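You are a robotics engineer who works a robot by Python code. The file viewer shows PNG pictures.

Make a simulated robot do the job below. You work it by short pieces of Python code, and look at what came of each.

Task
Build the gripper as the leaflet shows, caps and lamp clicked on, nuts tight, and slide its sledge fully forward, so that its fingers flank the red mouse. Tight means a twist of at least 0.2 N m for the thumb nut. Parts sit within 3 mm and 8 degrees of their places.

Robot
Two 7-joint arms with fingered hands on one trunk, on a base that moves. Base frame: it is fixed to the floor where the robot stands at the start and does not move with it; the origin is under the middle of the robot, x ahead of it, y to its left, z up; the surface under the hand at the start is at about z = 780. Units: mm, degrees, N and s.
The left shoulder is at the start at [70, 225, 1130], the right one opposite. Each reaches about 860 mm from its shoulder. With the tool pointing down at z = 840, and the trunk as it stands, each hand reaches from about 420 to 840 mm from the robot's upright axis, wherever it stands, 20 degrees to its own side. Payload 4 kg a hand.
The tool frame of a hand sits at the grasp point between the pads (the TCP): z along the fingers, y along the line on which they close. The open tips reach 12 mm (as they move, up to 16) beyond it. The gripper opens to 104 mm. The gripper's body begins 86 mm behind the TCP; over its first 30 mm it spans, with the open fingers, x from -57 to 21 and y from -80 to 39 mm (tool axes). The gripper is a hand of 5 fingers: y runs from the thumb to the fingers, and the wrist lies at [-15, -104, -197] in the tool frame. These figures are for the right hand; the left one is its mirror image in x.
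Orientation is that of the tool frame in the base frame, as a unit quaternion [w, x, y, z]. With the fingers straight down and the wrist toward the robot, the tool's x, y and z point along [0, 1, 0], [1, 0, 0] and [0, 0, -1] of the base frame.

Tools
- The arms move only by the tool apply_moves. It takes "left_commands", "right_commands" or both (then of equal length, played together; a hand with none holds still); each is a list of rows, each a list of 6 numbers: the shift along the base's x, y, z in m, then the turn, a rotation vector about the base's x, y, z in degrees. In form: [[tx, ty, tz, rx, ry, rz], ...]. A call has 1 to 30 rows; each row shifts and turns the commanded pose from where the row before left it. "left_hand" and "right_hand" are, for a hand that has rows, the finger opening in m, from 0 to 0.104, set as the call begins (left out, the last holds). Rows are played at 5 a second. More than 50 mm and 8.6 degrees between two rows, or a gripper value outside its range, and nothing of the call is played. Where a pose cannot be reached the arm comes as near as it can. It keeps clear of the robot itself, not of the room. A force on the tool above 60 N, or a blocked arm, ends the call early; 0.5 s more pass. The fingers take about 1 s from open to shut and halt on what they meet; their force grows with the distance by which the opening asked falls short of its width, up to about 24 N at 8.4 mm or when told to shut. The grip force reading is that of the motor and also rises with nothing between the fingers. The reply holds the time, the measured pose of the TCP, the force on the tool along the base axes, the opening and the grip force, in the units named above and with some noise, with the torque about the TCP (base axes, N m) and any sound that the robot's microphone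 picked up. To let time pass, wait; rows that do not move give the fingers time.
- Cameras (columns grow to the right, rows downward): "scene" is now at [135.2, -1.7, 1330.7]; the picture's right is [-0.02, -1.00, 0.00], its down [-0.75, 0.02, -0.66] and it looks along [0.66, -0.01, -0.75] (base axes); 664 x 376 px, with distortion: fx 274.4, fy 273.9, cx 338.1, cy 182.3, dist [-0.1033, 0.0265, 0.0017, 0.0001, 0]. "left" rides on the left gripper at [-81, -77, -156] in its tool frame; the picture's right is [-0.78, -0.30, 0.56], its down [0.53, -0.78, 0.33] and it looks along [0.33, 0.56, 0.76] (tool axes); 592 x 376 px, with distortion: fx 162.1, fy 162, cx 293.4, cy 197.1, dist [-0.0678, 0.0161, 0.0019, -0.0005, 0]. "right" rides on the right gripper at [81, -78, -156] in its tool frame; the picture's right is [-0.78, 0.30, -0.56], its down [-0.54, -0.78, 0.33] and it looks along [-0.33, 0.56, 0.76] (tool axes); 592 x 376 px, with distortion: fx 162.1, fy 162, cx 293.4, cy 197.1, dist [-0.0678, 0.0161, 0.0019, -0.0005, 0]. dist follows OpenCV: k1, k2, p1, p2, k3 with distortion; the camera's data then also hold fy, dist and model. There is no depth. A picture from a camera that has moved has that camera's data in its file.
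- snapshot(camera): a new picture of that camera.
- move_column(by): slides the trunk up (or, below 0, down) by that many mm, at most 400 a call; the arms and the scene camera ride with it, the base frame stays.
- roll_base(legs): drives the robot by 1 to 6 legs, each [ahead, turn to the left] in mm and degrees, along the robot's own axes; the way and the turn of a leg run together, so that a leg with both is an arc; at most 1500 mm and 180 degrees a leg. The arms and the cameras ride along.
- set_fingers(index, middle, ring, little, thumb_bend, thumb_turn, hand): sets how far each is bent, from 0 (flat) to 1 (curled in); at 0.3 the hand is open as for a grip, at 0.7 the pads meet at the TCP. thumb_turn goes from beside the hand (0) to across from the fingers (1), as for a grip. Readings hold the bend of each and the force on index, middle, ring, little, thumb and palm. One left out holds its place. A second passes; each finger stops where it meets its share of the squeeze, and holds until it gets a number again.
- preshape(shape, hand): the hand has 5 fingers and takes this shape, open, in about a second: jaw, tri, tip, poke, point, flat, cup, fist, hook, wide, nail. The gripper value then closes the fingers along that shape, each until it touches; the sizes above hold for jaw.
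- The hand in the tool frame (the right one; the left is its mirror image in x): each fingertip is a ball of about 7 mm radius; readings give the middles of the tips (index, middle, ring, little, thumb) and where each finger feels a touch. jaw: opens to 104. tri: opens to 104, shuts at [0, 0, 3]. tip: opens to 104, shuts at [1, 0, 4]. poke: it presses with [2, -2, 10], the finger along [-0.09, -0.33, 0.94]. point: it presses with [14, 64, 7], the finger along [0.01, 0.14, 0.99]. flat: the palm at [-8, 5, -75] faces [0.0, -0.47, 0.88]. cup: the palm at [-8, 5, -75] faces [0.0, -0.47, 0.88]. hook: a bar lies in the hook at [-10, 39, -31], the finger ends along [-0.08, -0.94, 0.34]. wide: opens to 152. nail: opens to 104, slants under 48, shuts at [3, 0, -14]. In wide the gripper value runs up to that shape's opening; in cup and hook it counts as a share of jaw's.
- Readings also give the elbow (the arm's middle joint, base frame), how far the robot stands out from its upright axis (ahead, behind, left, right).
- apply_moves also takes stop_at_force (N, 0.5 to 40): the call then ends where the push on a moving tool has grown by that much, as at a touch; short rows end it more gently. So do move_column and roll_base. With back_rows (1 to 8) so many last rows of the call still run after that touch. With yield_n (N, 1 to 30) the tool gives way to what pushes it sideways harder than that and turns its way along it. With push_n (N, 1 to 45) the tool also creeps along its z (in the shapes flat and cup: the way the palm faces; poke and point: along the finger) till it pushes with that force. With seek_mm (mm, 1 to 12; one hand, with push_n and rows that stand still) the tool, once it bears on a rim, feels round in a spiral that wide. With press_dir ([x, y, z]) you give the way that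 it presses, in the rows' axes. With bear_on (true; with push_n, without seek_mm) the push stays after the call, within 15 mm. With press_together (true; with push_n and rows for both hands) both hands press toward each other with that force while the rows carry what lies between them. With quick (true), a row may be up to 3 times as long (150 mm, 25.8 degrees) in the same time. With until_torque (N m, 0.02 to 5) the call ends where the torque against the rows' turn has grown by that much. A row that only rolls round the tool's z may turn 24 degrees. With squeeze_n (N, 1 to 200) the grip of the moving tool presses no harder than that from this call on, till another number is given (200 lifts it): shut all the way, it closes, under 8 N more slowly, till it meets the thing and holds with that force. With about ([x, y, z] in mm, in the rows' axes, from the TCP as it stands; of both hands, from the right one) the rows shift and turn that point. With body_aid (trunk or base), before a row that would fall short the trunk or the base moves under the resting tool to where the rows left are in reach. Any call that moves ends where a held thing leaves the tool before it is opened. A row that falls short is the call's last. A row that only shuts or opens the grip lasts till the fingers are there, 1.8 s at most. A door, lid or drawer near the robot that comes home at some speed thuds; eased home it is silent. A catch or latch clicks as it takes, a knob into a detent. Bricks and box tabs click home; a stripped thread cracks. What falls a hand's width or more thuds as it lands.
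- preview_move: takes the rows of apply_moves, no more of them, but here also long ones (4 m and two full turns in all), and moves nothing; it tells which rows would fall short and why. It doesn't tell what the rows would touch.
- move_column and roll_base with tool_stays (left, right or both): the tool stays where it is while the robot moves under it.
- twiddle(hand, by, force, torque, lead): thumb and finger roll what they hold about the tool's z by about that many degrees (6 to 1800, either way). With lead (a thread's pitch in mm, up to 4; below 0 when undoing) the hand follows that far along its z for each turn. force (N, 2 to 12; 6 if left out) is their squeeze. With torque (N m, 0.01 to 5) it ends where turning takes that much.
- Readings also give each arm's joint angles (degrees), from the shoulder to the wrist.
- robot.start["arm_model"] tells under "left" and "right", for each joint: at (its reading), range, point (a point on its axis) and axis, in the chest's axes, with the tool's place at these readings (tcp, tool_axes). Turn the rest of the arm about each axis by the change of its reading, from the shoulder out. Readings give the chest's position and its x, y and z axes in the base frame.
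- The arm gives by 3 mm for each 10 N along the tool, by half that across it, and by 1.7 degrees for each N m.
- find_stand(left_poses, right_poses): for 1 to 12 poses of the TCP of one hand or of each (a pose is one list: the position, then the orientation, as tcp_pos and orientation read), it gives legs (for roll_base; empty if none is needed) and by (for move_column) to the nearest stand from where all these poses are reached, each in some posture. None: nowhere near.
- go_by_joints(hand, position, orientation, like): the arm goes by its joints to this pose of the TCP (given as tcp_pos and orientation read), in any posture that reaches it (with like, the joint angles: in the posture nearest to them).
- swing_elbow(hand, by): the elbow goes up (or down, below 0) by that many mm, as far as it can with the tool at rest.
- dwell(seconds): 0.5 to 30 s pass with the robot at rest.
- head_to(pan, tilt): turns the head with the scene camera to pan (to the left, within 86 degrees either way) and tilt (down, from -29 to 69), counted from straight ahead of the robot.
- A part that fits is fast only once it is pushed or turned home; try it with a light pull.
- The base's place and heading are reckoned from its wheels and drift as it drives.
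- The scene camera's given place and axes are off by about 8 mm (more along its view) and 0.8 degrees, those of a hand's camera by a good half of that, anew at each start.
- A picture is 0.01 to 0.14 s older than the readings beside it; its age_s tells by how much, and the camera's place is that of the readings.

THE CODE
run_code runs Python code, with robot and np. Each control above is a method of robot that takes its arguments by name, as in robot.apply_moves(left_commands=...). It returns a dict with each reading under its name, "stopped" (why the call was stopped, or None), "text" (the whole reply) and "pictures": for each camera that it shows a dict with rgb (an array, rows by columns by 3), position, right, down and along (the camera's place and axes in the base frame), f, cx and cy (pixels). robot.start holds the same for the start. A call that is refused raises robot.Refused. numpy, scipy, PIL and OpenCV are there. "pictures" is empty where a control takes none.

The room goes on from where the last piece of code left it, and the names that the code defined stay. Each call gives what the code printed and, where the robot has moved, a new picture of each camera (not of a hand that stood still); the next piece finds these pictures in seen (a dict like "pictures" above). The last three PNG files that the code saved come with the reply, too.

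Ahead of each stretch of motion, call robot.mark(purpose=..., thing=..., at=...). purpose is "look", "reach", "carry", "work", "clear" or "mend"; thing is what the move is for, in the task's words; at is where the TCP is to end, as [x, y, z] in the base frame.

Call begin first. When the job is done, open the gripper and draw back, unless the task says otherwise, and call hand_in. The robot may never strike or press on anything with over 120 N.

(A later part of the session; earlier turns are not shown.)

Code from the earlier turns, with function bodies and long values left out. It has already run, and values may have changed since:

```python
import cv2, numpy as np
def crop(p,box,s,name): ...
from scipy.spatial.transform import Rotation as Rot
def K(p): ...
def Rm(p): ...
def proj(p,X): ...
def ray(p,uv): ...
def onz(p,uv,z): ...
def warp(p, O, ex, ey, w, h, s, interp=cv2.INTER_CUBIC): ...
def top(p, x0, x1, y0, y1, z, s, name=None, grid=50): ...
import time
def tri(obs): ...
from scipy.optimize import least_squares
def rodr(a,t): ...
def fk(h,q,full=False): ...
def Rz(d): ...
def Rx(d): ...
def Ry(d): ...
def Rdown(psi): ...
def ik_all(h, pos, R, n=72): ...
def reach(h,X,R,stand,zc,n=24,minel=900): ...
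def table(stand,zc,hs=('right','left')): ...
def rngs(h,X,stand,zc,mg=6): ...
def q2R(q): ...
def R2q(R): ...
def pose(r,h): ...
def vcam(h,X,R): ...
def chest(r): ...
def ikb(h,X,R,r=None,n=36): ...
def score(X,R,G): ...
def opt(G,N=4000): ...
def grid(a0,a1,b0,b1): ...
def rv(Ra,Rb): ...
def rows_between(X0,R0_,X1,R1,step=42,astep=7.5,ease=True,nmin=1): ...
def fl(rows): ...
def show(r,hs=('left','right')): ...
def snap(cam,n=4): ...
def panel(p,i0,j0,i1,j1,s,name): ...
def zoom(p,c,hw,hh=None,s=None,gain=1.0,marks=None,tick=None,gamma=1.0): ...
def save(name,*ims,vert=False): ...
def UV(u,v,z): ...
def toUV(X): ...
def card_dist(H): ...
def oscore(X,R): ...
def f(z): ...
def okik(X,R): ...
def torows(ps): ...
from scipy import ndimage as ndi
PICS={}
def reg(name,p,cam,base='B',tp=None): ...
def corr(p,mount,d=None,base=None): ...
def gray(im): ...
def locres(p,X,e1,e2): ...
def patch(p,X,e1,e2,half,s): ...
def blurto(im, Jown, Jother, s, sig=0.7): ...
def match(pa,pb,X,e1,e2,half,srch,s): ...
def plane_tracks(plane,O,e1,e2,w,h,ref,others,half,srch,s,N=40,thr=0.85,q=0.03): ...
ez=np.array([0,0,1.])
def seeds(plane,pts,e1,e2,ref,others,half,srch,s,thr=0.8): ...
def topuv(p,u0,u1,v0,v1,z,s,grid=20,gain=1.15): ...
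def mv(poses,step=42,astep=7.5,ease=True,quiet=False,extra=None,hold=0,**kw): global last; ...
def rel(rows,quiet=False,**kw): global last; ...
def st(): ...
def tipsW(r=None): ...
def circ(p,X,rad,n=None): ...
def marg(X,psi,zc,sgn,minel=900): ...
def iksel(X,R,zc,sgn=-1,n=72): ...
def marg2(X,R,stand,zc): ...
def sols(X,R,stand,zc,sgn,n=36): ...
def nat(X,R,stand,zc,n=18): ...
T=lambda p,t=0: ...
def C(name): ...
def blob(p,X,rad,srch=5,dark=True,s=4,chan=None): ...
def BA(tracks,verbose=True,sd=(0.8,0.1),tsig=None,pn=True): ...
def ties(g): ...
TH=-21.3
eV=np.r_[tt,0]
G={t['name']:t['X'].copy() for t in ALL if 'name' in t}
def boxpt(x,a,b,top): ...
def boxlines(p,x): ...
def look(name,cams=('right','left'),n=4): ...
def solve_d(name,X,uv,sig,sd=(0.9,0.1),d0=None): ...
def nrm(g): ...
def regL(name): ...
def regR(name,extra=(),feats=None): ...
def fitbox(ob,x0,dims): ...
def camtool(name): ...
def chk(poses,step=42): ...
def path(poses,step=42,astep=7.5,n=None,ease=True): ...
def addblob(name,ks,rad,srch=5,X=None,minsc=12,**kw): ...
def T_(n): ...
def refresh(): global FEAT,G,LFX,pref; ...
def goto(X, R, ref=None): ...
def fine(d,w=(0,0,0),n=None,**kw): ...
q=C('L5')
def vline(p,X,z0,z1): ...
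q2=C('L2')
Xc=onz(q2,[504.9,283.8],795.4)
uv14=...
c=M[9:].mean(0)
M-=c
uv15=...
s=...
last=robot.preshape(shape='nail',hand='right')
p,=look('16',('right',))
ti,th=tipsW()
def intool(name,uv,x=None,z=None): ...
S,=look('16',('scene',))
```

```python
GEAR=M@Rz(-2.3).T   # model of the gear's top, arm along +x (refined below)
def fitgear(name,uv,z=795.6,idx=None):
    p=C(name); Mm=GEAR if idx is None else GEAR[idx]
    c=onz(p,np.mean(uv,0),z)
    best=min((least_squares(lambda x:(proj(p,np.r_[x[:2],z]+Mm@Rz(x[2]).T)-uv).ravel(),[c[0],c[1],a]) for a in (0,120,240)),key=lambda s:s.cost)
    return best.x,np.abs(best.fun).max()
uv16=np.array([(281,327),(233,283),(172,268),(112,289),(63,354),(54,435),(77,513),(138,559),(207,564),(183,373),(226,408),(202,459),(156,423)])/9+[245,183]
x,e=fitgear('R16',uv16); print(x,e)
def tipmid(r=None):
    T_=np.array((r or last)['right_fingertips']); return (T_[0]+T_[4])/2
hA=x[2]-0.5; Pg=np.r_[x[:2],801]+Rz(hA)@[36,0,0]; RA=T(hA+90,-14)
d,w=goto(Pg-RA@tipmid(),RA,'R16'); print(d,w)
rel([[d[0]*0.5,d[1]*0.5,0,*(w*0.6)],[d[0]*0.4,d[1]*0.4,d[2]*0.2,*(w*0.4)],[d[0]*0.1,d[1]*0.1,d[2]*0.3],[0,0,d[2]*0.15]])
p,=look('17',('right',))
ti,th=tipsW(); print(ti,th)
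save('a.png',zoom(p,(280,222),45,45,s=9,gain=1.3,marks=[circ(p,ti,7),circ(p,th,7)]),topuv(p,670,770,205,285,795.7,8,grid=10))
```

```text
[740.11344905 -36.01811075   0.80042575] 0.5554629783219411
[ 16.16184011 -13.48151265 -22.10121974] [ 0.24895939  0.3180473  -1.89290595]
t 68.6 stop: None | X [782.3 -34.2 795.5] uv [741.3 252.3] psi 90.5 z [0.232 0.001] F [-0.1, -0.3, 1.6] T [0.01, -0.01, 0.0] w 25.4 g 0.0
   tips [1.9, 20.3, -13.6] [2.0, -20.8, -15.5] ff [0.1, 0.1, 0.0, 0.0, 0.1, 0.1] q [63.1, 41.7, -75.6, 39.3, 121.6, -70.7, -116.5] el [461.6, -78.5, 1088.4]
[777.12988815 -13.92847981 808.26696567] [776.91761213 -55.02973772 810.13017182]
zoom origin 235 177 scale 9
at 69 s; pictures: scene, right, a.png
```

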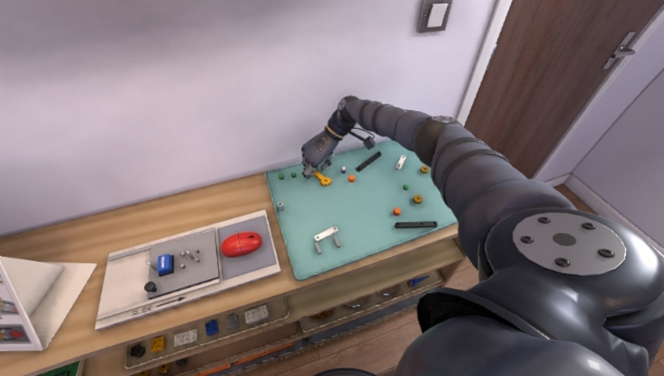

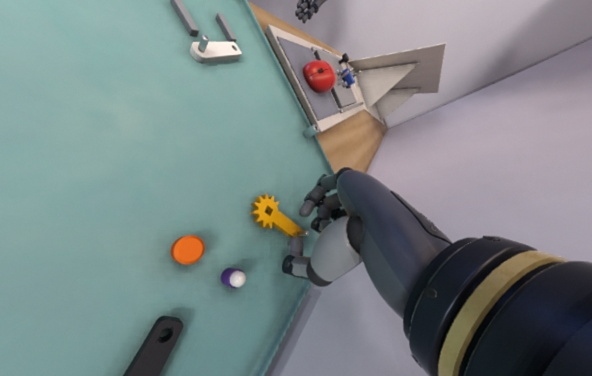

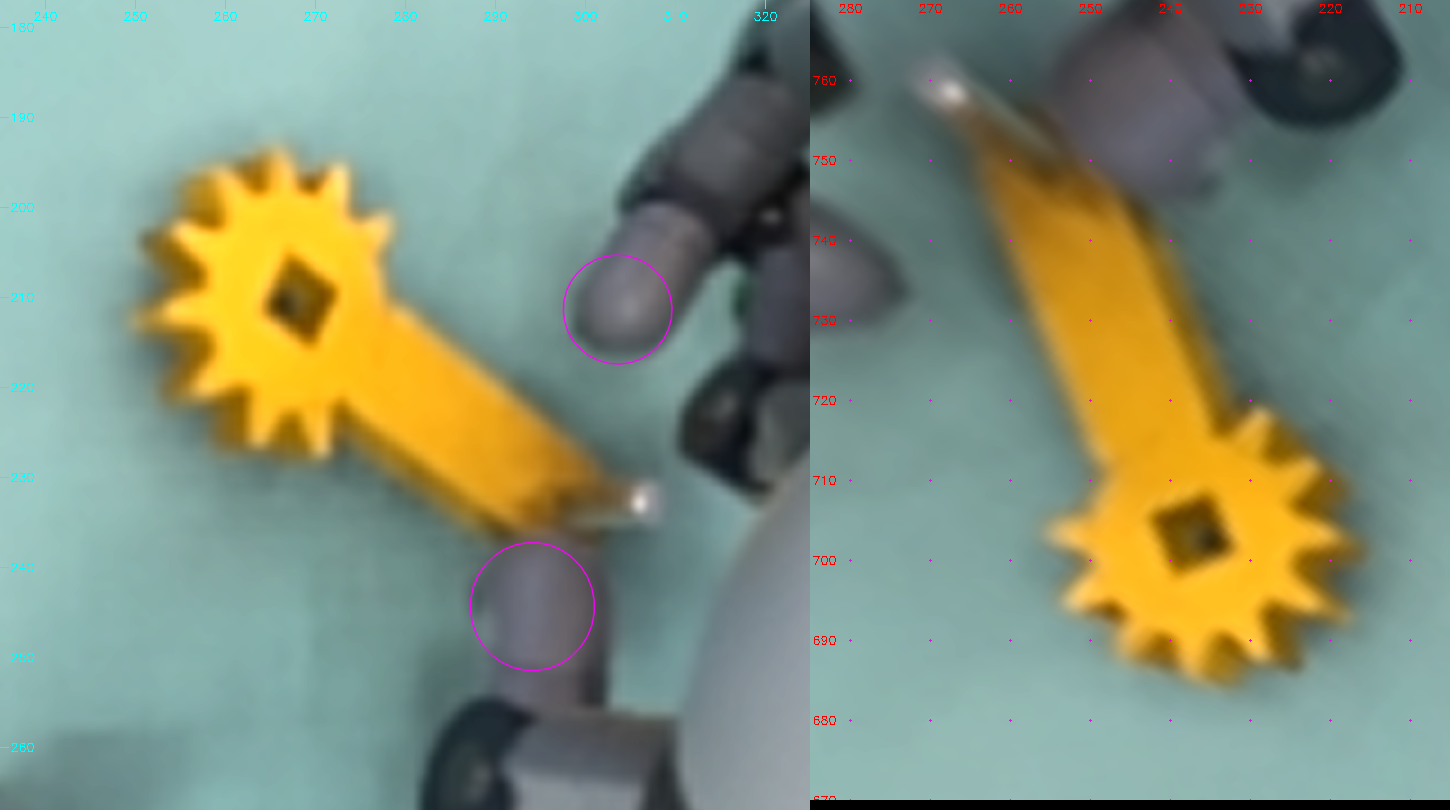

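```python
rel([[0,0,-4]]*2+[[0,0,-2.5]]*4,stop_at_force=2.5)
rel([[0,0,0]]*6,right_hand=0.0,squeeze_n=7,push_n=3,press_dir=[0,0,-1])
p,=look('18',('right',))
ti,th=tipsW(); print(ti,th)
save('a.png',zoom(p,(280,222),45,45,s=9,gain=1.3,marks=[circ(p,ti,7),circ(p,th,7)]),topuv(p,670,770,205,285,795.7,8,grid=10))
```

```text
t 70.6 stop: stopped in row 6 (right hand): the force on the tool changed by as much as was asked; the commanded pose now lies on the row's line, as far along as the tool got | X [782.8 -35.4 779.1] uv [742.2 251.4] psi 90.3 z [0.232 0.001] F [0.2, -0.1, 0.9] T [-0.01, -0.01, 0.0] w 25.5 g 0.2
   tips [1.9, 20.3, -13.6] [2.0, -20.8, -15.5] ff [1.0, 0.1, 0.1, 0.0, 0.0, 0.1] q [62.0, 39.4, -74.8, 34.9, 121.5, -70.9, -119.1] el [470.9, -67.5, 1080.9]
   >> right_touch: [[6.1, 15.7, -6.9], -, -, -, -]
   >> stopped in row 6 (right hand): the force on the tool changed by as much as was asked; the commanded pose now lies on the row's line, as far along as the tool got
t 73.1 stop: None | X [782.4 -35.1 779. ] uv [741.7 251.5] psi 90.3 z [0.232 0.001] F [0.4, -0.3, 2.6] T [0.04, 0.05, -0.02] w 11.0 g 7.0
   tips [3.1, 12.8, -14.7] [2.5, -14.0, -14.3] ff [9.4, 0.0, 0.1, 0.0, 7.8, 0.1] q [61.9, 39.5, -74.7, 35.2, 121.5, -70.9, -119.0] el [467.8, -72.1, 1083.5]
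   >> right_touch: [[1.3, 7.2, -9.6], -, -, -, [0.7, -8.6, -11.7]]
[775.8920816  -22.32902694 792.56794919] [776.72832297 -49.12468785 792.33717401]
zoom origin 235 177 scale 9
at 73 s; pictures: scene, right, a.png
```

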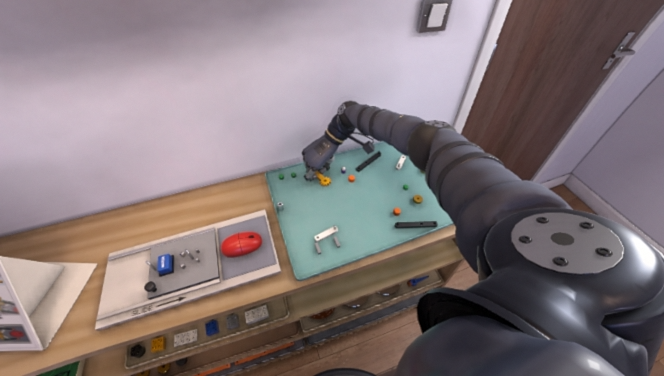

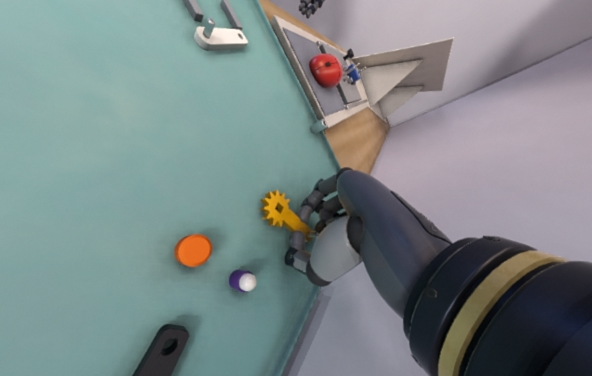

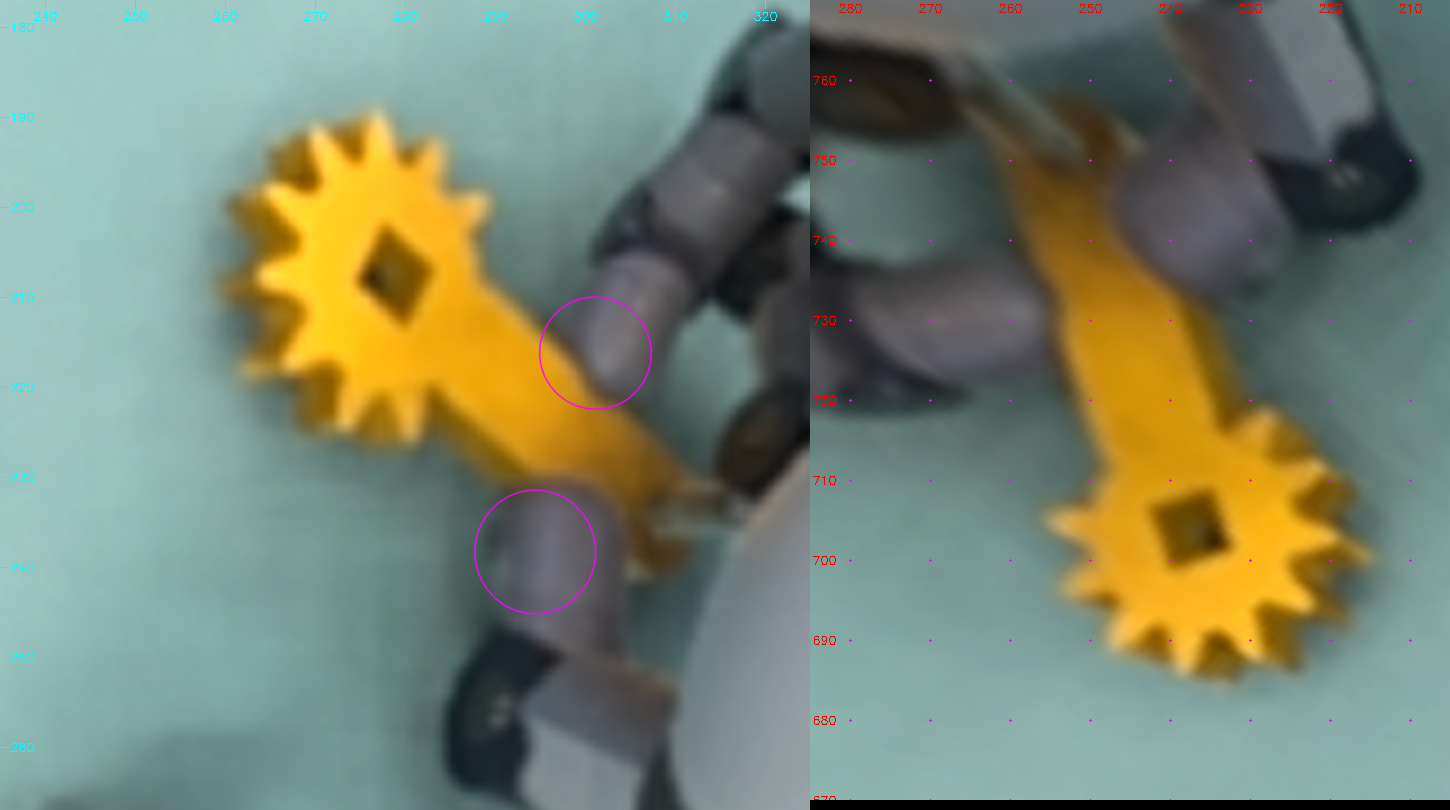

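```python
uv18=np.array([(491,196),(442,141),(379,114),(314,126),(266,184),(258,273),(285,366),(343,431),(413,443),(386,226),(434,273),(405,325),(358,277)])/9+[235,177]
p=C('R18'); print(fitgear('R18',uv18))
s=least_squares(lambda x:(proj(p,x[:3]+GEAR@Rot.from_rotvec(x[3:],degrees=True).as_matrix().T)-uv18).ravel(),[741,-35,795,0,0,0]); print(np.round(s.x,1),np.abs(s.fun).max())
robot.mark(purpose="carry",thing="gear arm",at=[794,352,800])
rel([[0,0,4],[0,0,8],[0,0,8],[0,0,8]],squeeze_n=10)
p,=look('19',('right',))
save('a.png',zoom(C('R18'),(285,218),35,35,s=10,gain=1.0),zoom(p,(285,218),35,35,s=10,gain=1.0))
```

```text
(array([742.5895508 , -34.21124109, 357.244218  ]), np.float64(0.5855826015590537))
[743.4 -33.4 794.3   0.3   0.8  -2.5] 0.5431804334984918
t 74.3 stop: None | X [782.6 -36.8 807.2] uv [742.5 250. ] psi 90.3 z [0.234 0.001] F [0.8, 0.2, 0.7] T [0.02, 0.03, -0.04] w 10.0 g 4.7
   tips [4.2, 12.2, -12.7] [2.5, -14.0, -14.3] ff [4.7, 0.0, 0.0, 0.1, 4.8, 0.0] q [63.5, 42.8, -74.3, 41.3, 120.1, -71.3, -114.7] el [460.6, -85.5, 1091.6]
   >> right_touch: [[2.1, 6.6, -11.6], -, -, -, [0.8, -9.2, -12.6]]
zoom origin 250 183 scale 10
zoom origin 250 183 scale 10
at 74 s; pictures: scene, right, a.png
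```

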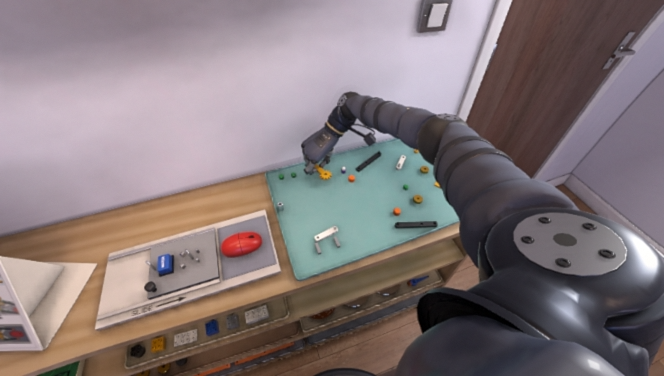

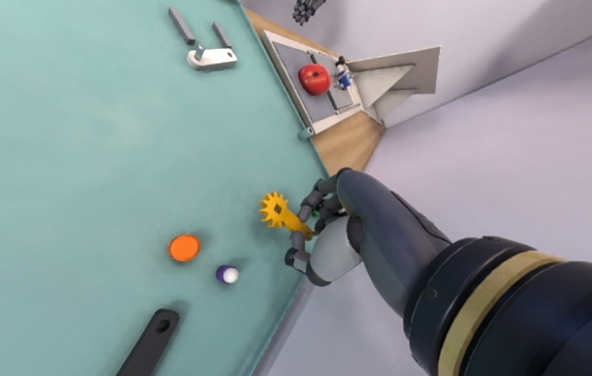

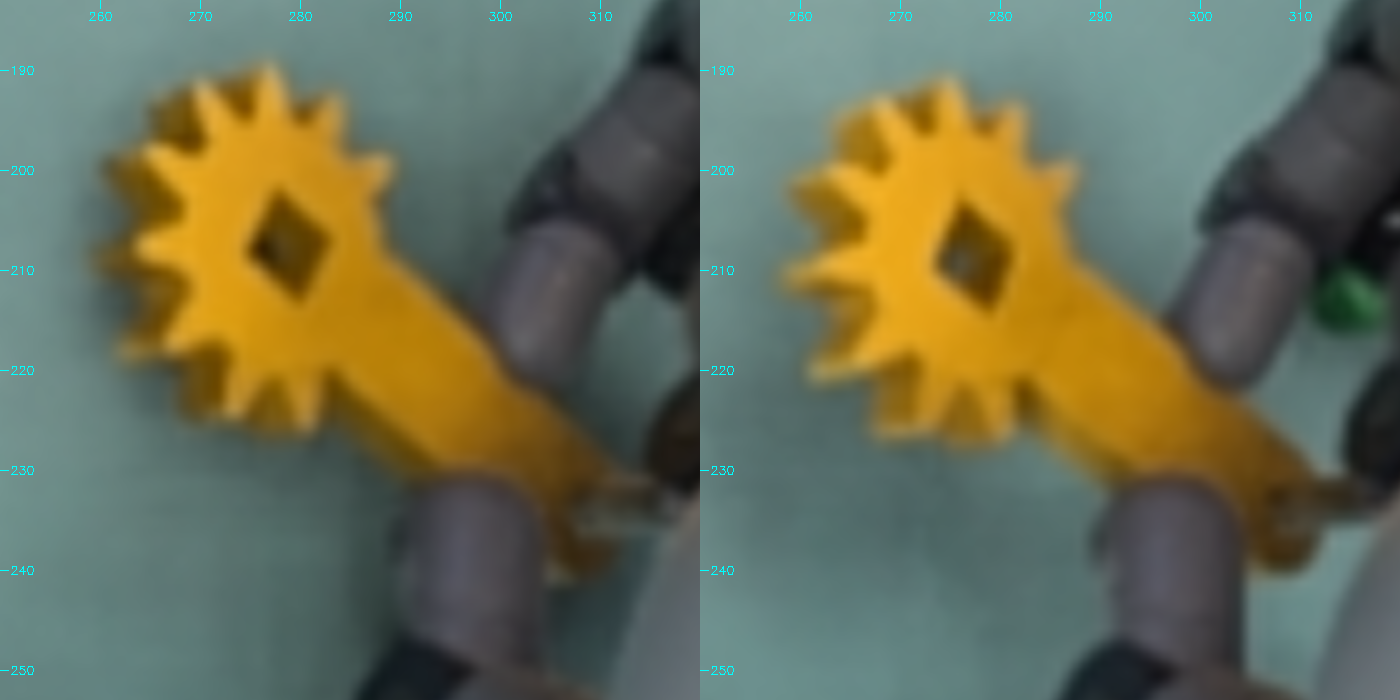

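```python
def arcp(c,r,a0,a1,n=12): a=np.radians(np.linspace(a0,a1,n)); return np.c_[c[0]+r*np.cos(a),c[1]+r*np.sin(a)]
def gear_model(w=7.6,rt=18.8,rr=13.2,hb=2.9,L=49.5,hs=3.9):
    pol=[arcp((0,0),rr,0,360,37)[:-1],np.vstack([[[0,w],[0,-w]],arcp((L,0),w,-90,90)])]
    for k in range(12):
        a=7.5+30*k; r0=np.sqrt(rr*rr-hb*hb); pol.append(np.array([[r0,-hb],[rt,-0.45],[rt,0.45],[r0,hb]])@Rz(a)[:2,:2].T)
    return dict(pol=pol,holes=[np.array([[1,1],[1,-1],[-1,-1],[-1,1.]])*hs],th=8,L=L)
def PR(x): return Rot.from_rotvec([x[4],x[5],0],degrees=True).as_matrix()@Rz(x[3])
SS=6
def render(p,mod,x,box):
    x0,y0,W,H=box; R=PR(x)
    def pj(P2,z): return np.round(((proj(p,x[:3]+np.c_[P2,np.full(len(P2),z)]@R.T)-[x0,y0]+0.5)*SS-0.5)*16).astype(np.int32)
    top_=np.zeros((H*SS,W*SS),np.uint8); sil=top_.copy()
    for P2 in mod['pol']:
        a=pj(P2,0); b=pj(P2,-mod['th']); cv2.fillPoly(top_,[a],255,cv2.LINE_8,4); cv2.fillPoly(sil,[cv2.convexHull(np.vstack([a,b]))],255,cv2.LINE_8,4)
    hole=np.zeros_like(top_); thr=hole.copy()
    for P2 in mod['holes']:
        cv2.fillPoly(hole,[pj(P2,0)],255,cv2.LINE_8,4); cv2.fillPoly(thr,[pj(P2,-mod['th'])],255,cv2.LINE_8,4)
    thr&=hole; L_=[top_&~hole,sil&~top_,hole&~thr,thr]
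    return [cv2.resize(l.astype(np.float32)/255,(W,H),interpolation=cv2.INTER_AREA) for l in L_]
def outline(p,mod,x,bottom=False):
    R=PR(x); return [proj(p,x[:3]+np.c_[np.vstack([P2,P2[:1]]),np.full(len(P2)+1,z)]@R.T) for P2 in mod['pol']+mod['holes'] for z in ((0,-mod['th']) if bottom else (0,))]
def capsule_mask(p,box,caps):
    x0,y0,W,H=box; m=np.zeros((H,W),np.uint8)
    for a,b,r in caps:
        pts=np.vstack([circ(p,np.array(a,float),r),circ(p,np.array(b,float),r)])-[x0,y0]; cv2.fillPoly(m,[cv2.convexHull(np.round(pts).astype(np.int32))],1)
    return m>0
def fingercaps(name,rn=None):
    r=PICS[name]['r']; X,R=camtool(rn or ('R'+name[1:])); T_=np.array(r['right_fingertips']); i,t=T_[0],T_[4]; W=lambda v:X+R@np.array(v,float)
    if r['right_shape']=='nail': di,dt=np.array([1,13,-8]),np.array([1,-22,-5])
    else: di,dt=np.array([2,5,-15]),np.array([2,-9,-17])
    return [(W(i),W(i+di),8.5),(W(i+di),W(i+di+[2,8,-24]),10.5),(W(i+di+[2,8,-24]),W([8,25,-85]),13),(W(t),W(t+dt),10.5),(W(t+dt),W([0,-42,-55]),14),(W([0,-42,-65]),W([0,-45,-110]),24),(W([-9,-4,-47]),W([-9,15,-35]),10)]
def fitmodel(names,mod,x0,chans,free=(0,1,2,3,4,5),prior=None,extra_caps=(),sig=None,fing=True,modf=None,m0=None,grow=4):
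    x0=np.array(x0,float); data=[]
    for nme in names:
        p=C(nme); o=np.vstack(outline(p,mod,x0,True)); lo=np.maximum(np.floor(o.min(0))-8,0).astype(int); hi=np.minimum(np.ceil(o.max(0))+8,[591,375]).astype(int); box=(lo[0],lo[1],hi[0]-lo[0],hi[1]-lo[1])
        m=ndi.binary_dilation(sum(render(p,mod,x0,box))>0.05,iterations=grow)
        caps=list(extra_caps)+(fingercaps(nme) if fing else [])
        if caps: m&=~capsule_mask(p,box,caps)
        im=p['rgb'][lo[1]:hi[1],lo[0]:hi[0]].astype(np.float32); yy,xx=np.nonzero(m); xx=(xx-xx.mean())/20; yy=(yy-yy.mean())/20
        data.append((p,box,m,[(im@np.array(c,np.float32))[m] for c,_ in chans],xx,yy))
    free=list(free); nf=len(free)
    def f(z):
        x=x0.copy(); x[free]=z[:nf]; rs=[]; md=modf(z[nf:]) if modf else mod
        for p,box,m,ys,xx,yy in data:
            L_=render(p,md,x,box)
            for y,(_,ps) in zip(ys,chans):
                l=[cv2.GaussianBlur(a,(0,0),ps)[m] for a in L_]; bg=1-sum(l)
                A=np.c_[l[0],l[0]*xx,l[0]*yy,l[1],l[1]*xx,l[1]*yy,l[2],l[3],bg,bg*xx,bg*yy]
                co=np.linalg.solve(A.T@A+1e-3*np.eye(11),A.T@y); r=(A@co-y)/12; rs.append(np.sign(r)*np.sqrt(4*np.log1p(r*r/4))*0.35)
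        if prior is not None: rs.append(prior(x))
        return np.concatenate(rs)
    z=np.r_[x0[free],m0 if m0 is not None else []]; hs=np.r_[np.array([.25,.25,.25,.8,1.2,1.2])[free],0.2*np.ones(len(z)-nf)]
    jac=lambda z:np.array([(f(z+h)-f(z-h))/(2*h.sum()) for h in np.diag(hs)]).T
    s=least_squares(f,z,jac,x_scale=hs,max_nfev=25,xtol=1e-7,ftol=1e-5); x=x0.copy(); x[free]=s.x[:nf]
    se=np.sqrt(np.diag(np.linalg.pinv(s.jac.T@s.jac)))
    print('fit',names,'uv',np.round(toUV(x[:3]),2),'yaw,rx,ry',np.round(x[3:],1),'se',np.round(se,2),'m',np.round(s.x[nf:],2),'cost %.1f'%s.cost); return x
YEL=[((0.6,0.4,0),0.75),((0.8,0,-0.8),1.0)]
GM=gear_model(); t0=time.time()
xa=fitmodel(['R17'],GM,[741.1,-34.6,795.6,0.7,0,0],YEL,free=(0,1,3),modf=lambda m:gear_model(m[0],m[1],m[2],m[3],49.5,m[4]),m0=[7.6,18.8,13.2,2.9,3.9]); print(time.time()-t0)
```

```text
fit ['R17'] uv [703.36 237.16 795.6 ] yaw,rx,ry [0.7 0.  0. ] se [0.07 0.07 0.19 0.14 0.11 0.24 0.19 0.12] m [ 7.4  17.92 12.52  2.51  3.88] cost 99.6
0.2266983985900879
at 74 s; pictures: none, as the robot has not moved
```

```python
GM=gear_model(7.4,17.95,12.5,2.5,49.5,3.88)
x17=fitmodel(['R17'],GM,xa,YEL)
x18=fitmodel(['R18'],GM,[742.6,-34.2,795.6,-2.7,0,0],YEL)
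x18f=fitmodel(['R18'],GM,[742.6,-34.2,795.6,-2.7,0,0],YEL,free=(0,1,3))
def totool(name,x):
    X,R=camtool(name); return R.T@(x[:3]-X),R.T@PR(x)
def fromtool(name,h):
    X,R=camtool(name); return xof(X+R@h[0],R@h[1])
def xof(c,Rp):
    n=Rp[:,2]; w=np.cross(ez,n); w=w/(np.linalg.norm(w)+1e-12)*np.degrees(np.arccos(np.clip(n[2],-1,1))); Y=Rot.from_rotvec(w,degrees=True).as_matrix().T@Rp
    return np.r_[c,np.degrees(np.arctan2(Y[1,0],Y[0,0])),w[:2]]
h18=totool('R18',x18f); x19i=fromtool('R19',h18); print(np.round(x19i,1))
x19=fitmodel(['R19'],GM,x19i+[-1,-1,-1,0,0,0],YEL); print(np.round(x19-x19i,1),np.round(x18-x18f,1),np.round(x17-xa,1))
save('a.png',zoom(C('R18'),(285,218),35,35,s=10,marks=outline(C('R18'),GM,x18)),zoom(C('R19'),(285,218),35,35,s=10,marks=outline(C('R19'),GM,x19)))
```

```text
fit ['R17'] uv [703.42 237.41 795.31] yaw,rx,ry [1.5 0.8 1.5] se [0.2  0.21 0.36 0.26 0.53 0.43] m [] cost 91.5
fit ['R18'] uv [703.96 237.34 795.55] yaw,rx,ry [-1.8  0.7  0.9] se [0.2  0.2  0.3  0.31 0.47 0.48] m [] cost 105.6
fit ['R18'] uv [703.93 237.34 795.6 ] yaw,rx,ry [-2.2  0.   0. ] se [0.06 0.07 0.22] m [] cost 105.9
[740.7 -36.6 822.2  -2.2  -0.1  -0. ]
fit ['R19'] uv [704.29 234.98 819.44] yaw,rx,ry [-0.3 -1.  -0.3] se [0.22 0.22 0.33 0.31 0.54 0.48] m [] cost 106.7
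[ 0.8 -0.3 -2.8  1.9 -0.8 -0.3] [ 0.  -0.  -0.1  0.4  0.7  0.9] [ 0.1  0.2 -0.3  0.8  0.8  1.5]
zoom origin 250 183 scale 10
zoom origin 250 183 scale 10
at 74 s; pictures: a.png
```

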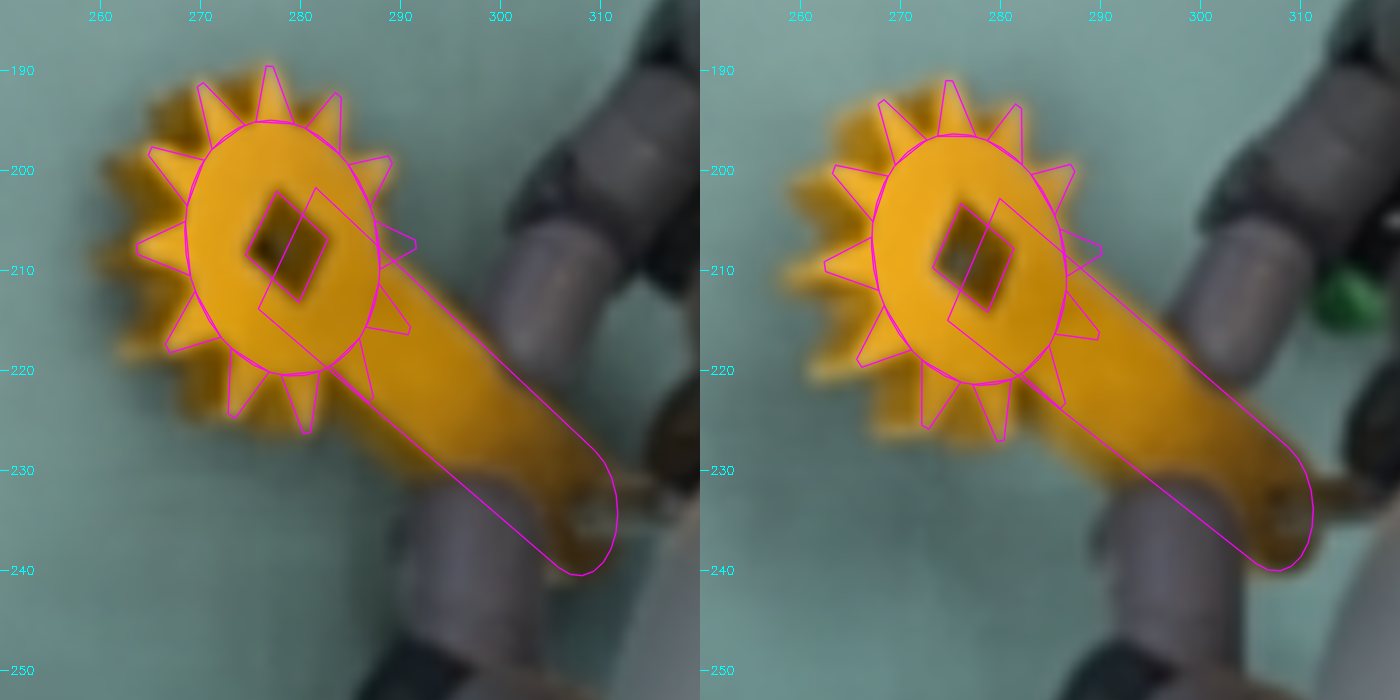

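```python
H=totool('R19',x19)
def toolfor(h,c,yaw):
    R=Rz(yaw)@h[1].T; return np.array(c)-R@h[0],R
yawF=TH-90+50; yawN=TH-90-50
cF=np.r_[G['gF2'][:2],818.1+8+5]
Xt,Rt=toolfor(H,cF,yawF); print(Xt,Rt[:,2])
X0,R0_=pose(last,'right')
def mid(Ra,Rb,k): return Rot.from_rotvec(rv(Ra,Rb)*k,degrees=True).as_matrix()@Ra
way=[(UV(725,290,845),mid(R0_,Rt,0.1)),(UV(645,520,858),mid(R0_,Rt,0.8)),(Xt+[2,-4,24],Rt),(Xt,Rt)]
chk(way)
mv(way,step=36)
p,q=look('20'); q=regL('L20'); p=regR('R20')
x20=fitmodel(['R20','L20'],GM,fromtool('R20',H),YEL,extra_caps=[(G['sFb2'],G['sF2'],3.5)])
def post(p,c,yaw,h=3.7,z0=807.1,z1=818.1): return boxlines(p,[c[0],c[1],yaw,2*h,2*h,z0,z1])
save('a.png',zoom(p,(280,215),40,40,s=9,gain=1.2,marks=outline(p,GM,x20)+post(p,G['gF2'],yawF)),zoom(q,(520,130),45,45,s=9,gain=1.2,marks=outline(q,GM,x20)+post(q,G['gF2'],yawF)))
print('target',np.round(toUV(G['gF2']),1),yawF)
```

```text
[796.5399567  351.42268628 817.49503799] [ 0.12363783 -0.19243074 -0.97349068]
rows 13 max u [793, 784, 768, 752, 743, 733, 722, 711, 700, 689, 677, 669, 667, 666]
every row is in reach
right fingertips at the last pose, as now bent (base frame): [[804.0, 365.0, 828.0], [792.0, 355.0, 874.0], [797.0, 342.0, 884.0], [800.0, 333.0, 892.0], [781.0, 351.0, 830.0]]
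t 77.4 stop: None | X [797.8 354.9 815.8] uv [614.4 620.5] psi 28.9 z [ 0.12  -0.195] F [-0.5, -0.4, 0.0] T [-0.04, 0.0, -0.01] w 10.3 g 4.6
   tips [3.5, 11.0, -14.1] [2.0, -13.9, -14.5] ff [4.4, 0.0, 0.0, 0.1, 4.3, 0.0] q [65.6, 13.2, -89.4, 79.7, 32.0, -59.1, 42.9] el [537.0, 63.5, 1064.6]
   >> right_touch: [[2.0, 5.6, -11.6], -, -, -, [2.1, -9.1, -13.1]]
reg L20 n 49 inl 46 med 0.10 d [-0.77 -0.48  0.44 -0.03 -0.    0.09]
reg R20 n 6 inl 6 med 0.10 d [ 0.17 -1.44 -1.43 -0.07  0.01  0.06]
   err [0.13 0.05 0.05 0.18 0.07 0.24]
fit ['R20', 'L20'] uv [581.62 643.55 829.33] yaw,rx,ry [-59.9  -1.9  -0.7] se [0.08 0.07 0.07 0.18 0.21 0.24] m [] cost 352.9
zoom origin 240 175 scale 9
zoom origin 475 85 scale 9
target [582.6 641.3 818.1] -61.3
at 77 s; pictures: scene, right, a.png
```

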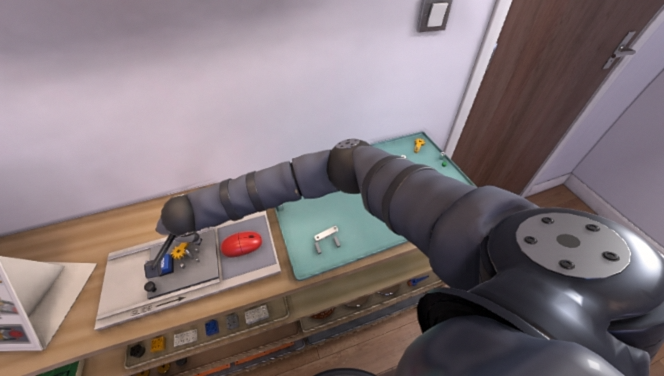

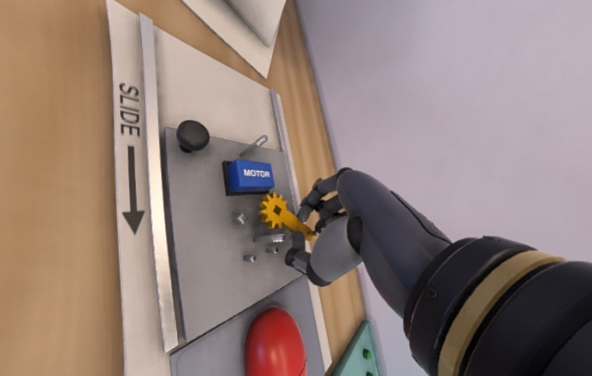

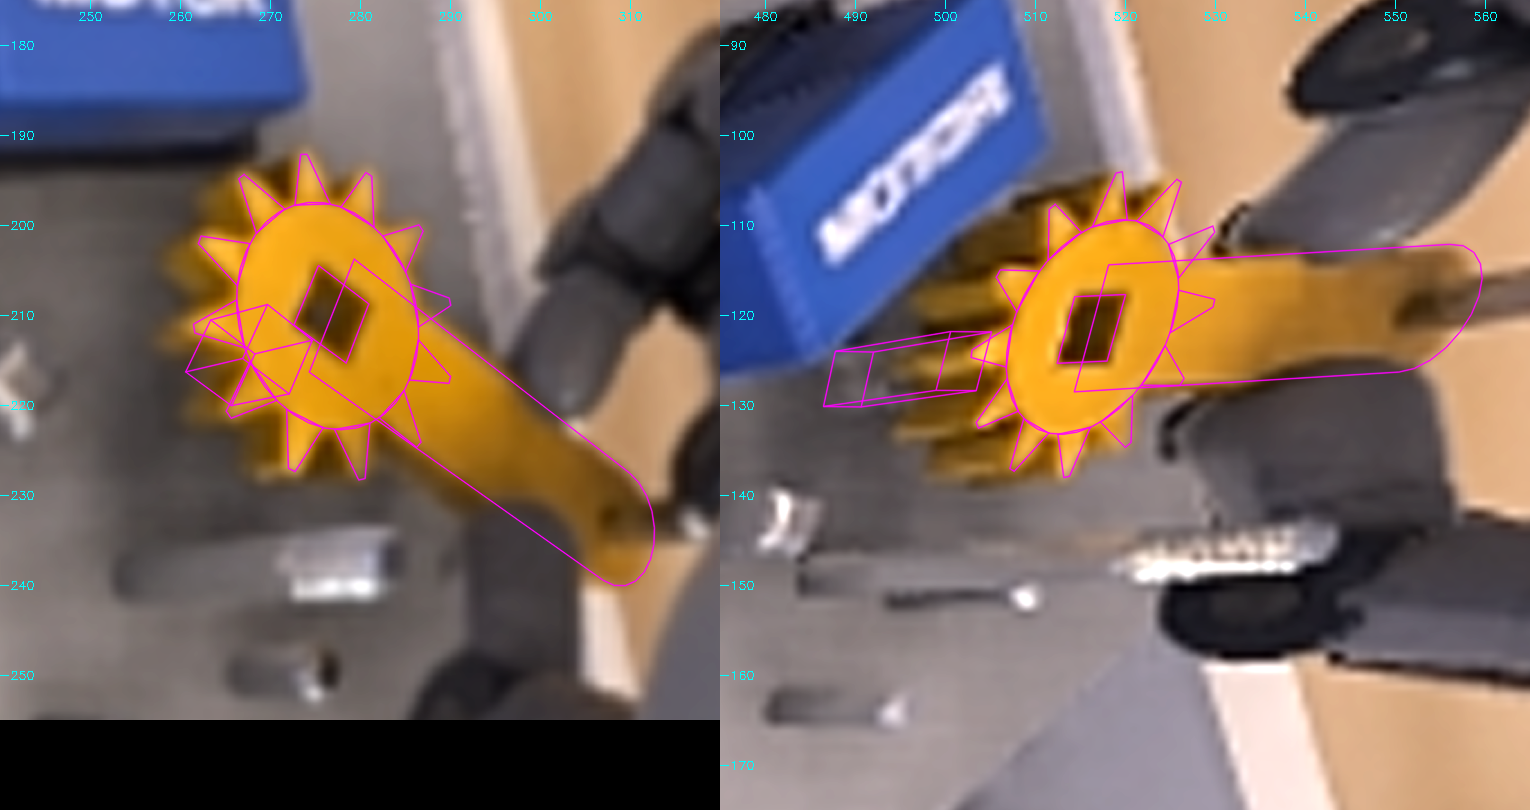

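```python
print({k:np.round(proj(p,G[k]),1) for k in ('sF2','sFb2','lF2','lFb2','lN2','lNb2','gN2')})
save('a.png',zoom(p,(262,235),35,35,s=12,gain=1.2,marks=[proj(p,G[k]) for k in ('sF2','sFb2','lF2','lFb2','lN2','lNb2','gN2')]+post(p,G['gN2'],yawN)))
def correct(x,c,yaw,lev=True):
    # rows' total for moving part pose x to (c,yaw,level), as about-point move
    w=rv(PR(x),Rz(yaw)) if lev else np.array([0,0,yaw-x[3]]); return np.array(c)-x[:3],w
d,w=correct(x20,np.r_[G['gF2'][:2],828.0],yawF); print(d,w)
ab=x20[:3]-camtool('R20')[0]
rel([[*(d*0.4),*(w*0.4)],[*(d*0.35),*(w*0.35)],[*(d*0.25),*(w*0.25)]],about=[float(v) for v in ab])
p,q=look('21'); q=regL('L21'); p=regR('R21')
H=totool('R20',x20)
x21=fitmodel(['R21','L21'],GM,fromtool('R21',H),YEL,extra_caps=[(G['sFb2'],G['sF2'],3.5)])
```

```text
{'sF2': array([283.1, 237. ]), 'sFb2': array([254.8, 239. ]), 'lF2': array([275.5, 250.4]), 'lFb2': array([267.5, 250.3]), 'lN2': array([253.1, 258.4]), 'lNb2': array([245.4, 257.8]), 'gN2': array([242.7, 218.1])}
zoom origin 227 200 scale 12
[ 0.05864792 -2.46202451 -1.33392356] [ 1.92457303  0.66238222 -1.36668339]
t 78.3 stop: None | X [795.9 350.2 814.5] uv [614.3 615.4] psi 27.9 z [ 0.111 -0.162] F [0.3, -0.2, -0.5] T [-0.01, 0.03, -0.01] w 10.4 g 4.7
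   tips [3.5, 11.0, -14.1] [2.0, -13.9, -14.5] ff [4.4, 0.1, 0.0, 0.1, 4.3, 0.0] q [64.8, 14.4, -88.5, 80.4, 31.8, -58.1, 44.1] el [534.0, 58.6, 1063.5]
   >> right_touch: [[1.4, 5.6, -12.0], -, -, -, [1.6, -9.2, -13.0]]
reg L21 n 49 inl 46 med 0.09 d [-0.81 -0.39  0.38 -0.03  0.01  0.09]
reg R21 n 6 inl 5 med 0.16 d [ 0.53  0.09 -0.45 -0.   -0.02  0.13]
   err [0.2  0.11 0.12 0.11 0.2  0.5 ]
fit ['R21', 'L21'] uv [582.64 640.05 828.56] yaw,rx,ry [-61.3   0.   -0.2] se [0.09 0.07 0.07 0.24 0.26 0.26] m [] cost 291.5
at 78 s; pictures: scene, right, a.png
```

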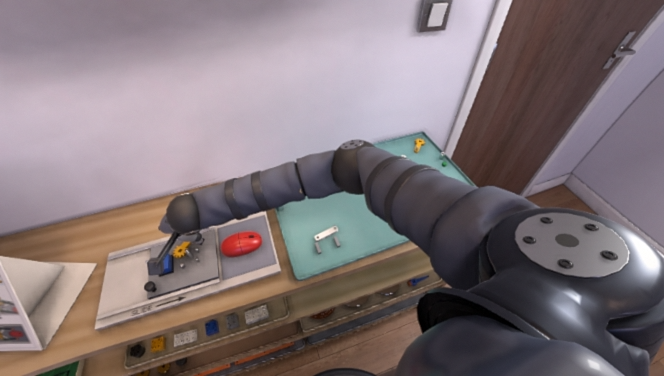

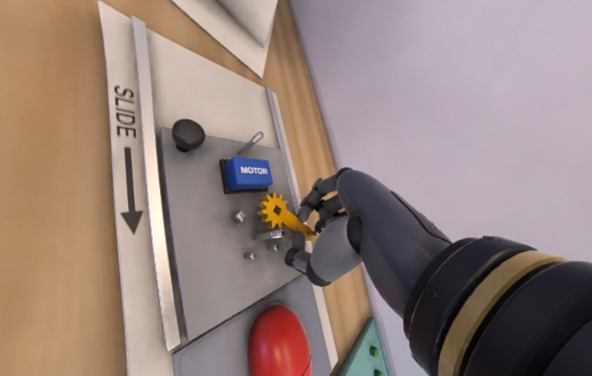

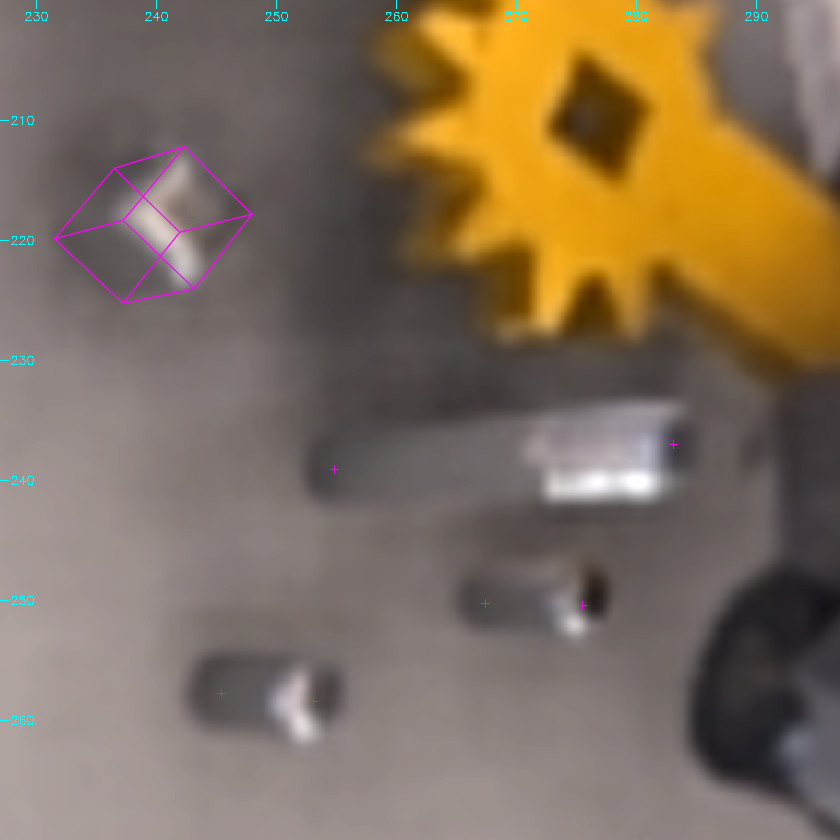

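```python
def meas(n,mod,chans,H_,caps=(),**kw):
    p,q=look(n); q=regL('L'+n); p=regR('R'+n)
    x=fitmodel(['R'+n,'L'+n],mod,fromtool('R'+n,H_),chans,extra_caps=caps,**kw); return p,q,x,totool('R'+n,x)
STUD=[(G['sFb2'],G['sF2'],3.5)]
d=eV*0.7
rel([[*d[:2],-0.7],[0,0,-1.3],[0,0,-1.5],[0,0,-1.5],[0,0,-1.5]],stop_at_force=1.8)
p,q,x22,H=meas('22',GM,YEL,H,STUD)
save('a.png',zoom(p,(280,215),40,40,s=9,gain=1.2,marks=outline(p,GM,x22)),zoom(q,(515,130),45,45,s=9,gain=1.2,marks=outline(q,GM,x22)))
```

```text
t 79.6 stop: None | X [795.8 351.7 806.8] uv [613.7 616.8] psi 27.9 z [ 0.11  -0.161] F [-0.2, 0.4, 0.4] T [0.04, -0.01, -0.01] w 10.4 g 4.5
   tips [3.5, 11.0, -14.1] [2.0, -13.9, -14.5] ff [4.4, 0.0, 0.1, 0.0, 4.1, 0.0] q [64.1, 14.2, -88.7, 79.8, 31.2, -57.5, 44.3] el [534.0, 59.6, 1060.1]
   >> right_touch: [[3.7, 5.7, -11.8], -, -, -, [2.0, -8.8, -13.2]]
reg L22 n 49 inl 45 med 0.09 d [-0.75 -0.36  0.42 -0.03  0.01  0.08]
reg R22 n 5 inl 5 med 0.12 d [ 0.06 -0.94 -0.43 -0.03 -0.    0.1 ]
   err [0.12 0.1  0.08 0.13 0.25]
fit ['R22', 'L22'] uv [581.98 641.   822.7 ] yaw,rx,ry [-62.1   1.7  -0.5] se [0.09 0.07 0.08 0.25 0.31 0.27] m [] cost 316.9
zoom origin 240 175 scale 9
zoom origin 470 85 scale 9
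at 80 s; pictures: scene, right, a.png
```

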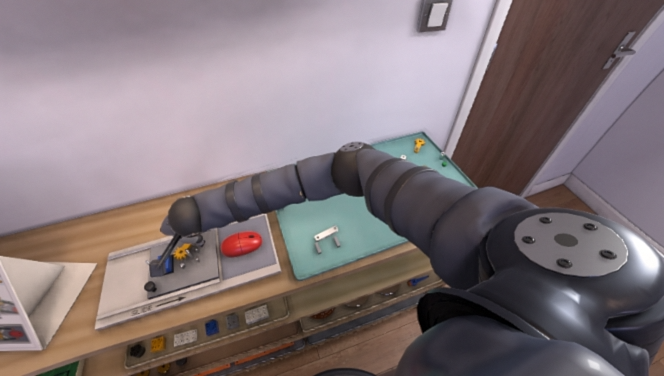

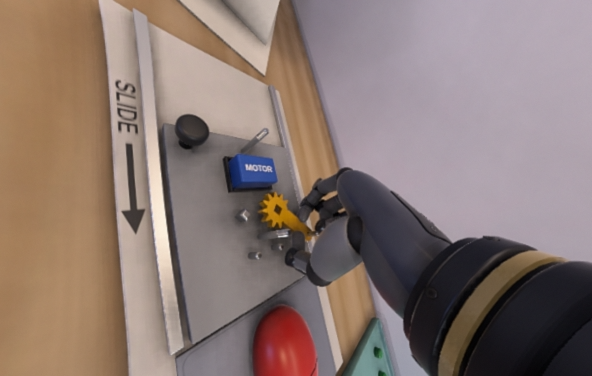

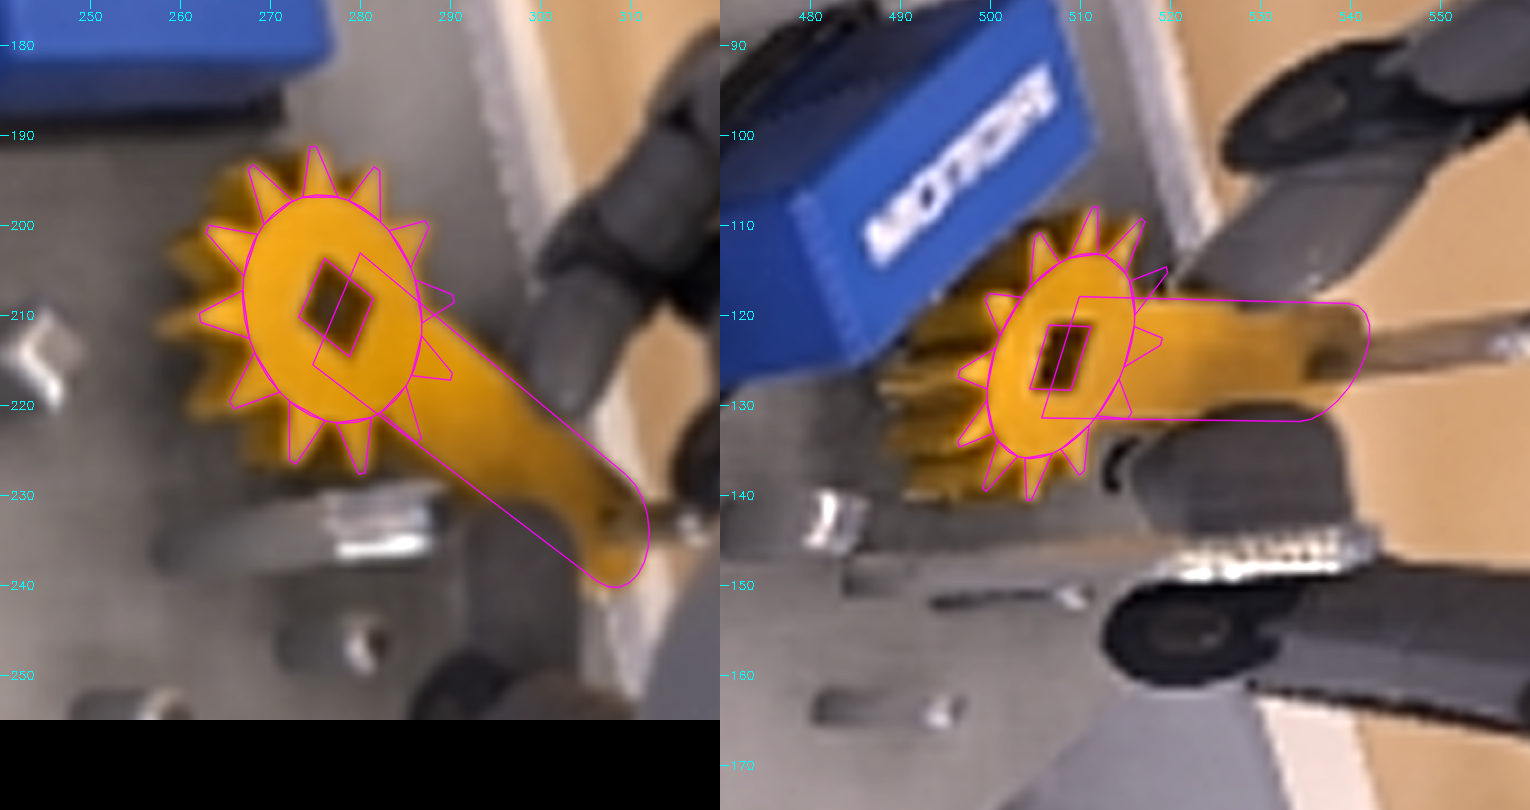

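```python
ab=x22[:3]-camtool('R22')[0]
rel([[0.15,-0.05,-1.6,-0.3,0,0.3]]*2+[[0,0,-1.6]]*4,stop_at_force=2.5,about=[float(v) for v in ab])
p,q,x23,H=meas('23',GM,YEL,H,STUD)
save('a.png',zoom(p,(280,215),40,40,s=9,gain=1.2,marks=outline(p,GM,x23)),zoom(q,(510,130),45,45,s=9,gain=1.2,marks=outline(q,GM,x23)))
```

```text
t 81.2 stop: stopped in row 5 (right hand): the force on the tool changed by as much as was asked; the commanded pose now lies on the row's line, as far along as the tool got | X [796.9 351.2 801.5] uv [614.9 616.7] psi 28.3 z [ 0.112 -0.173] F [0.1, 0.3, 1.0] T [-0.02, 0.01, 0.0] w 10.7 g 6.4
   tips [3.5, 11.0, -14.1] [3.1, -15.1, -15.2] ff [6.2, 0.1, 0.0, 0.1, 5.9, 0.0] q [63.9, 13.7, -89.0, 78.8, 31.0, -57.2, 43.5] el [532.8, 62.1, 1060.0]
   >> right_touch: [[0.4, 6.2, -10.8], -, -, -, [2.2, -8.9, -13.0]]
   >> stopped in row 5 (right hand): the force on the tool changed by as much as was asked; the commanded pose now lies on the row's line, as far along as the tool got
reg L23 n 49 inl 44 med 0.09 d [-0.82 -0.4   0.4  -0.04  0.    0.09]
reg R23 n 6 inl 6 med 0.13 d [-0.01 -0.12  0.29  0.02 -0.01  0.11]
   err [0.17 0.12 0.08 0.12 0.14 0.17]
fit ['R23', 'L23'] uv [582.03 640.96 820.72] yaw,rx,ry [-61.2   5.4   1.9] se [0.1  0.07 0.1  0.29 0.36 0.31] m [] cost 385.1
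zoom origin 240 175 scale 9
zoom origin 465 85 scale 9
at 81 s; pictures: scene, right, a.png
```

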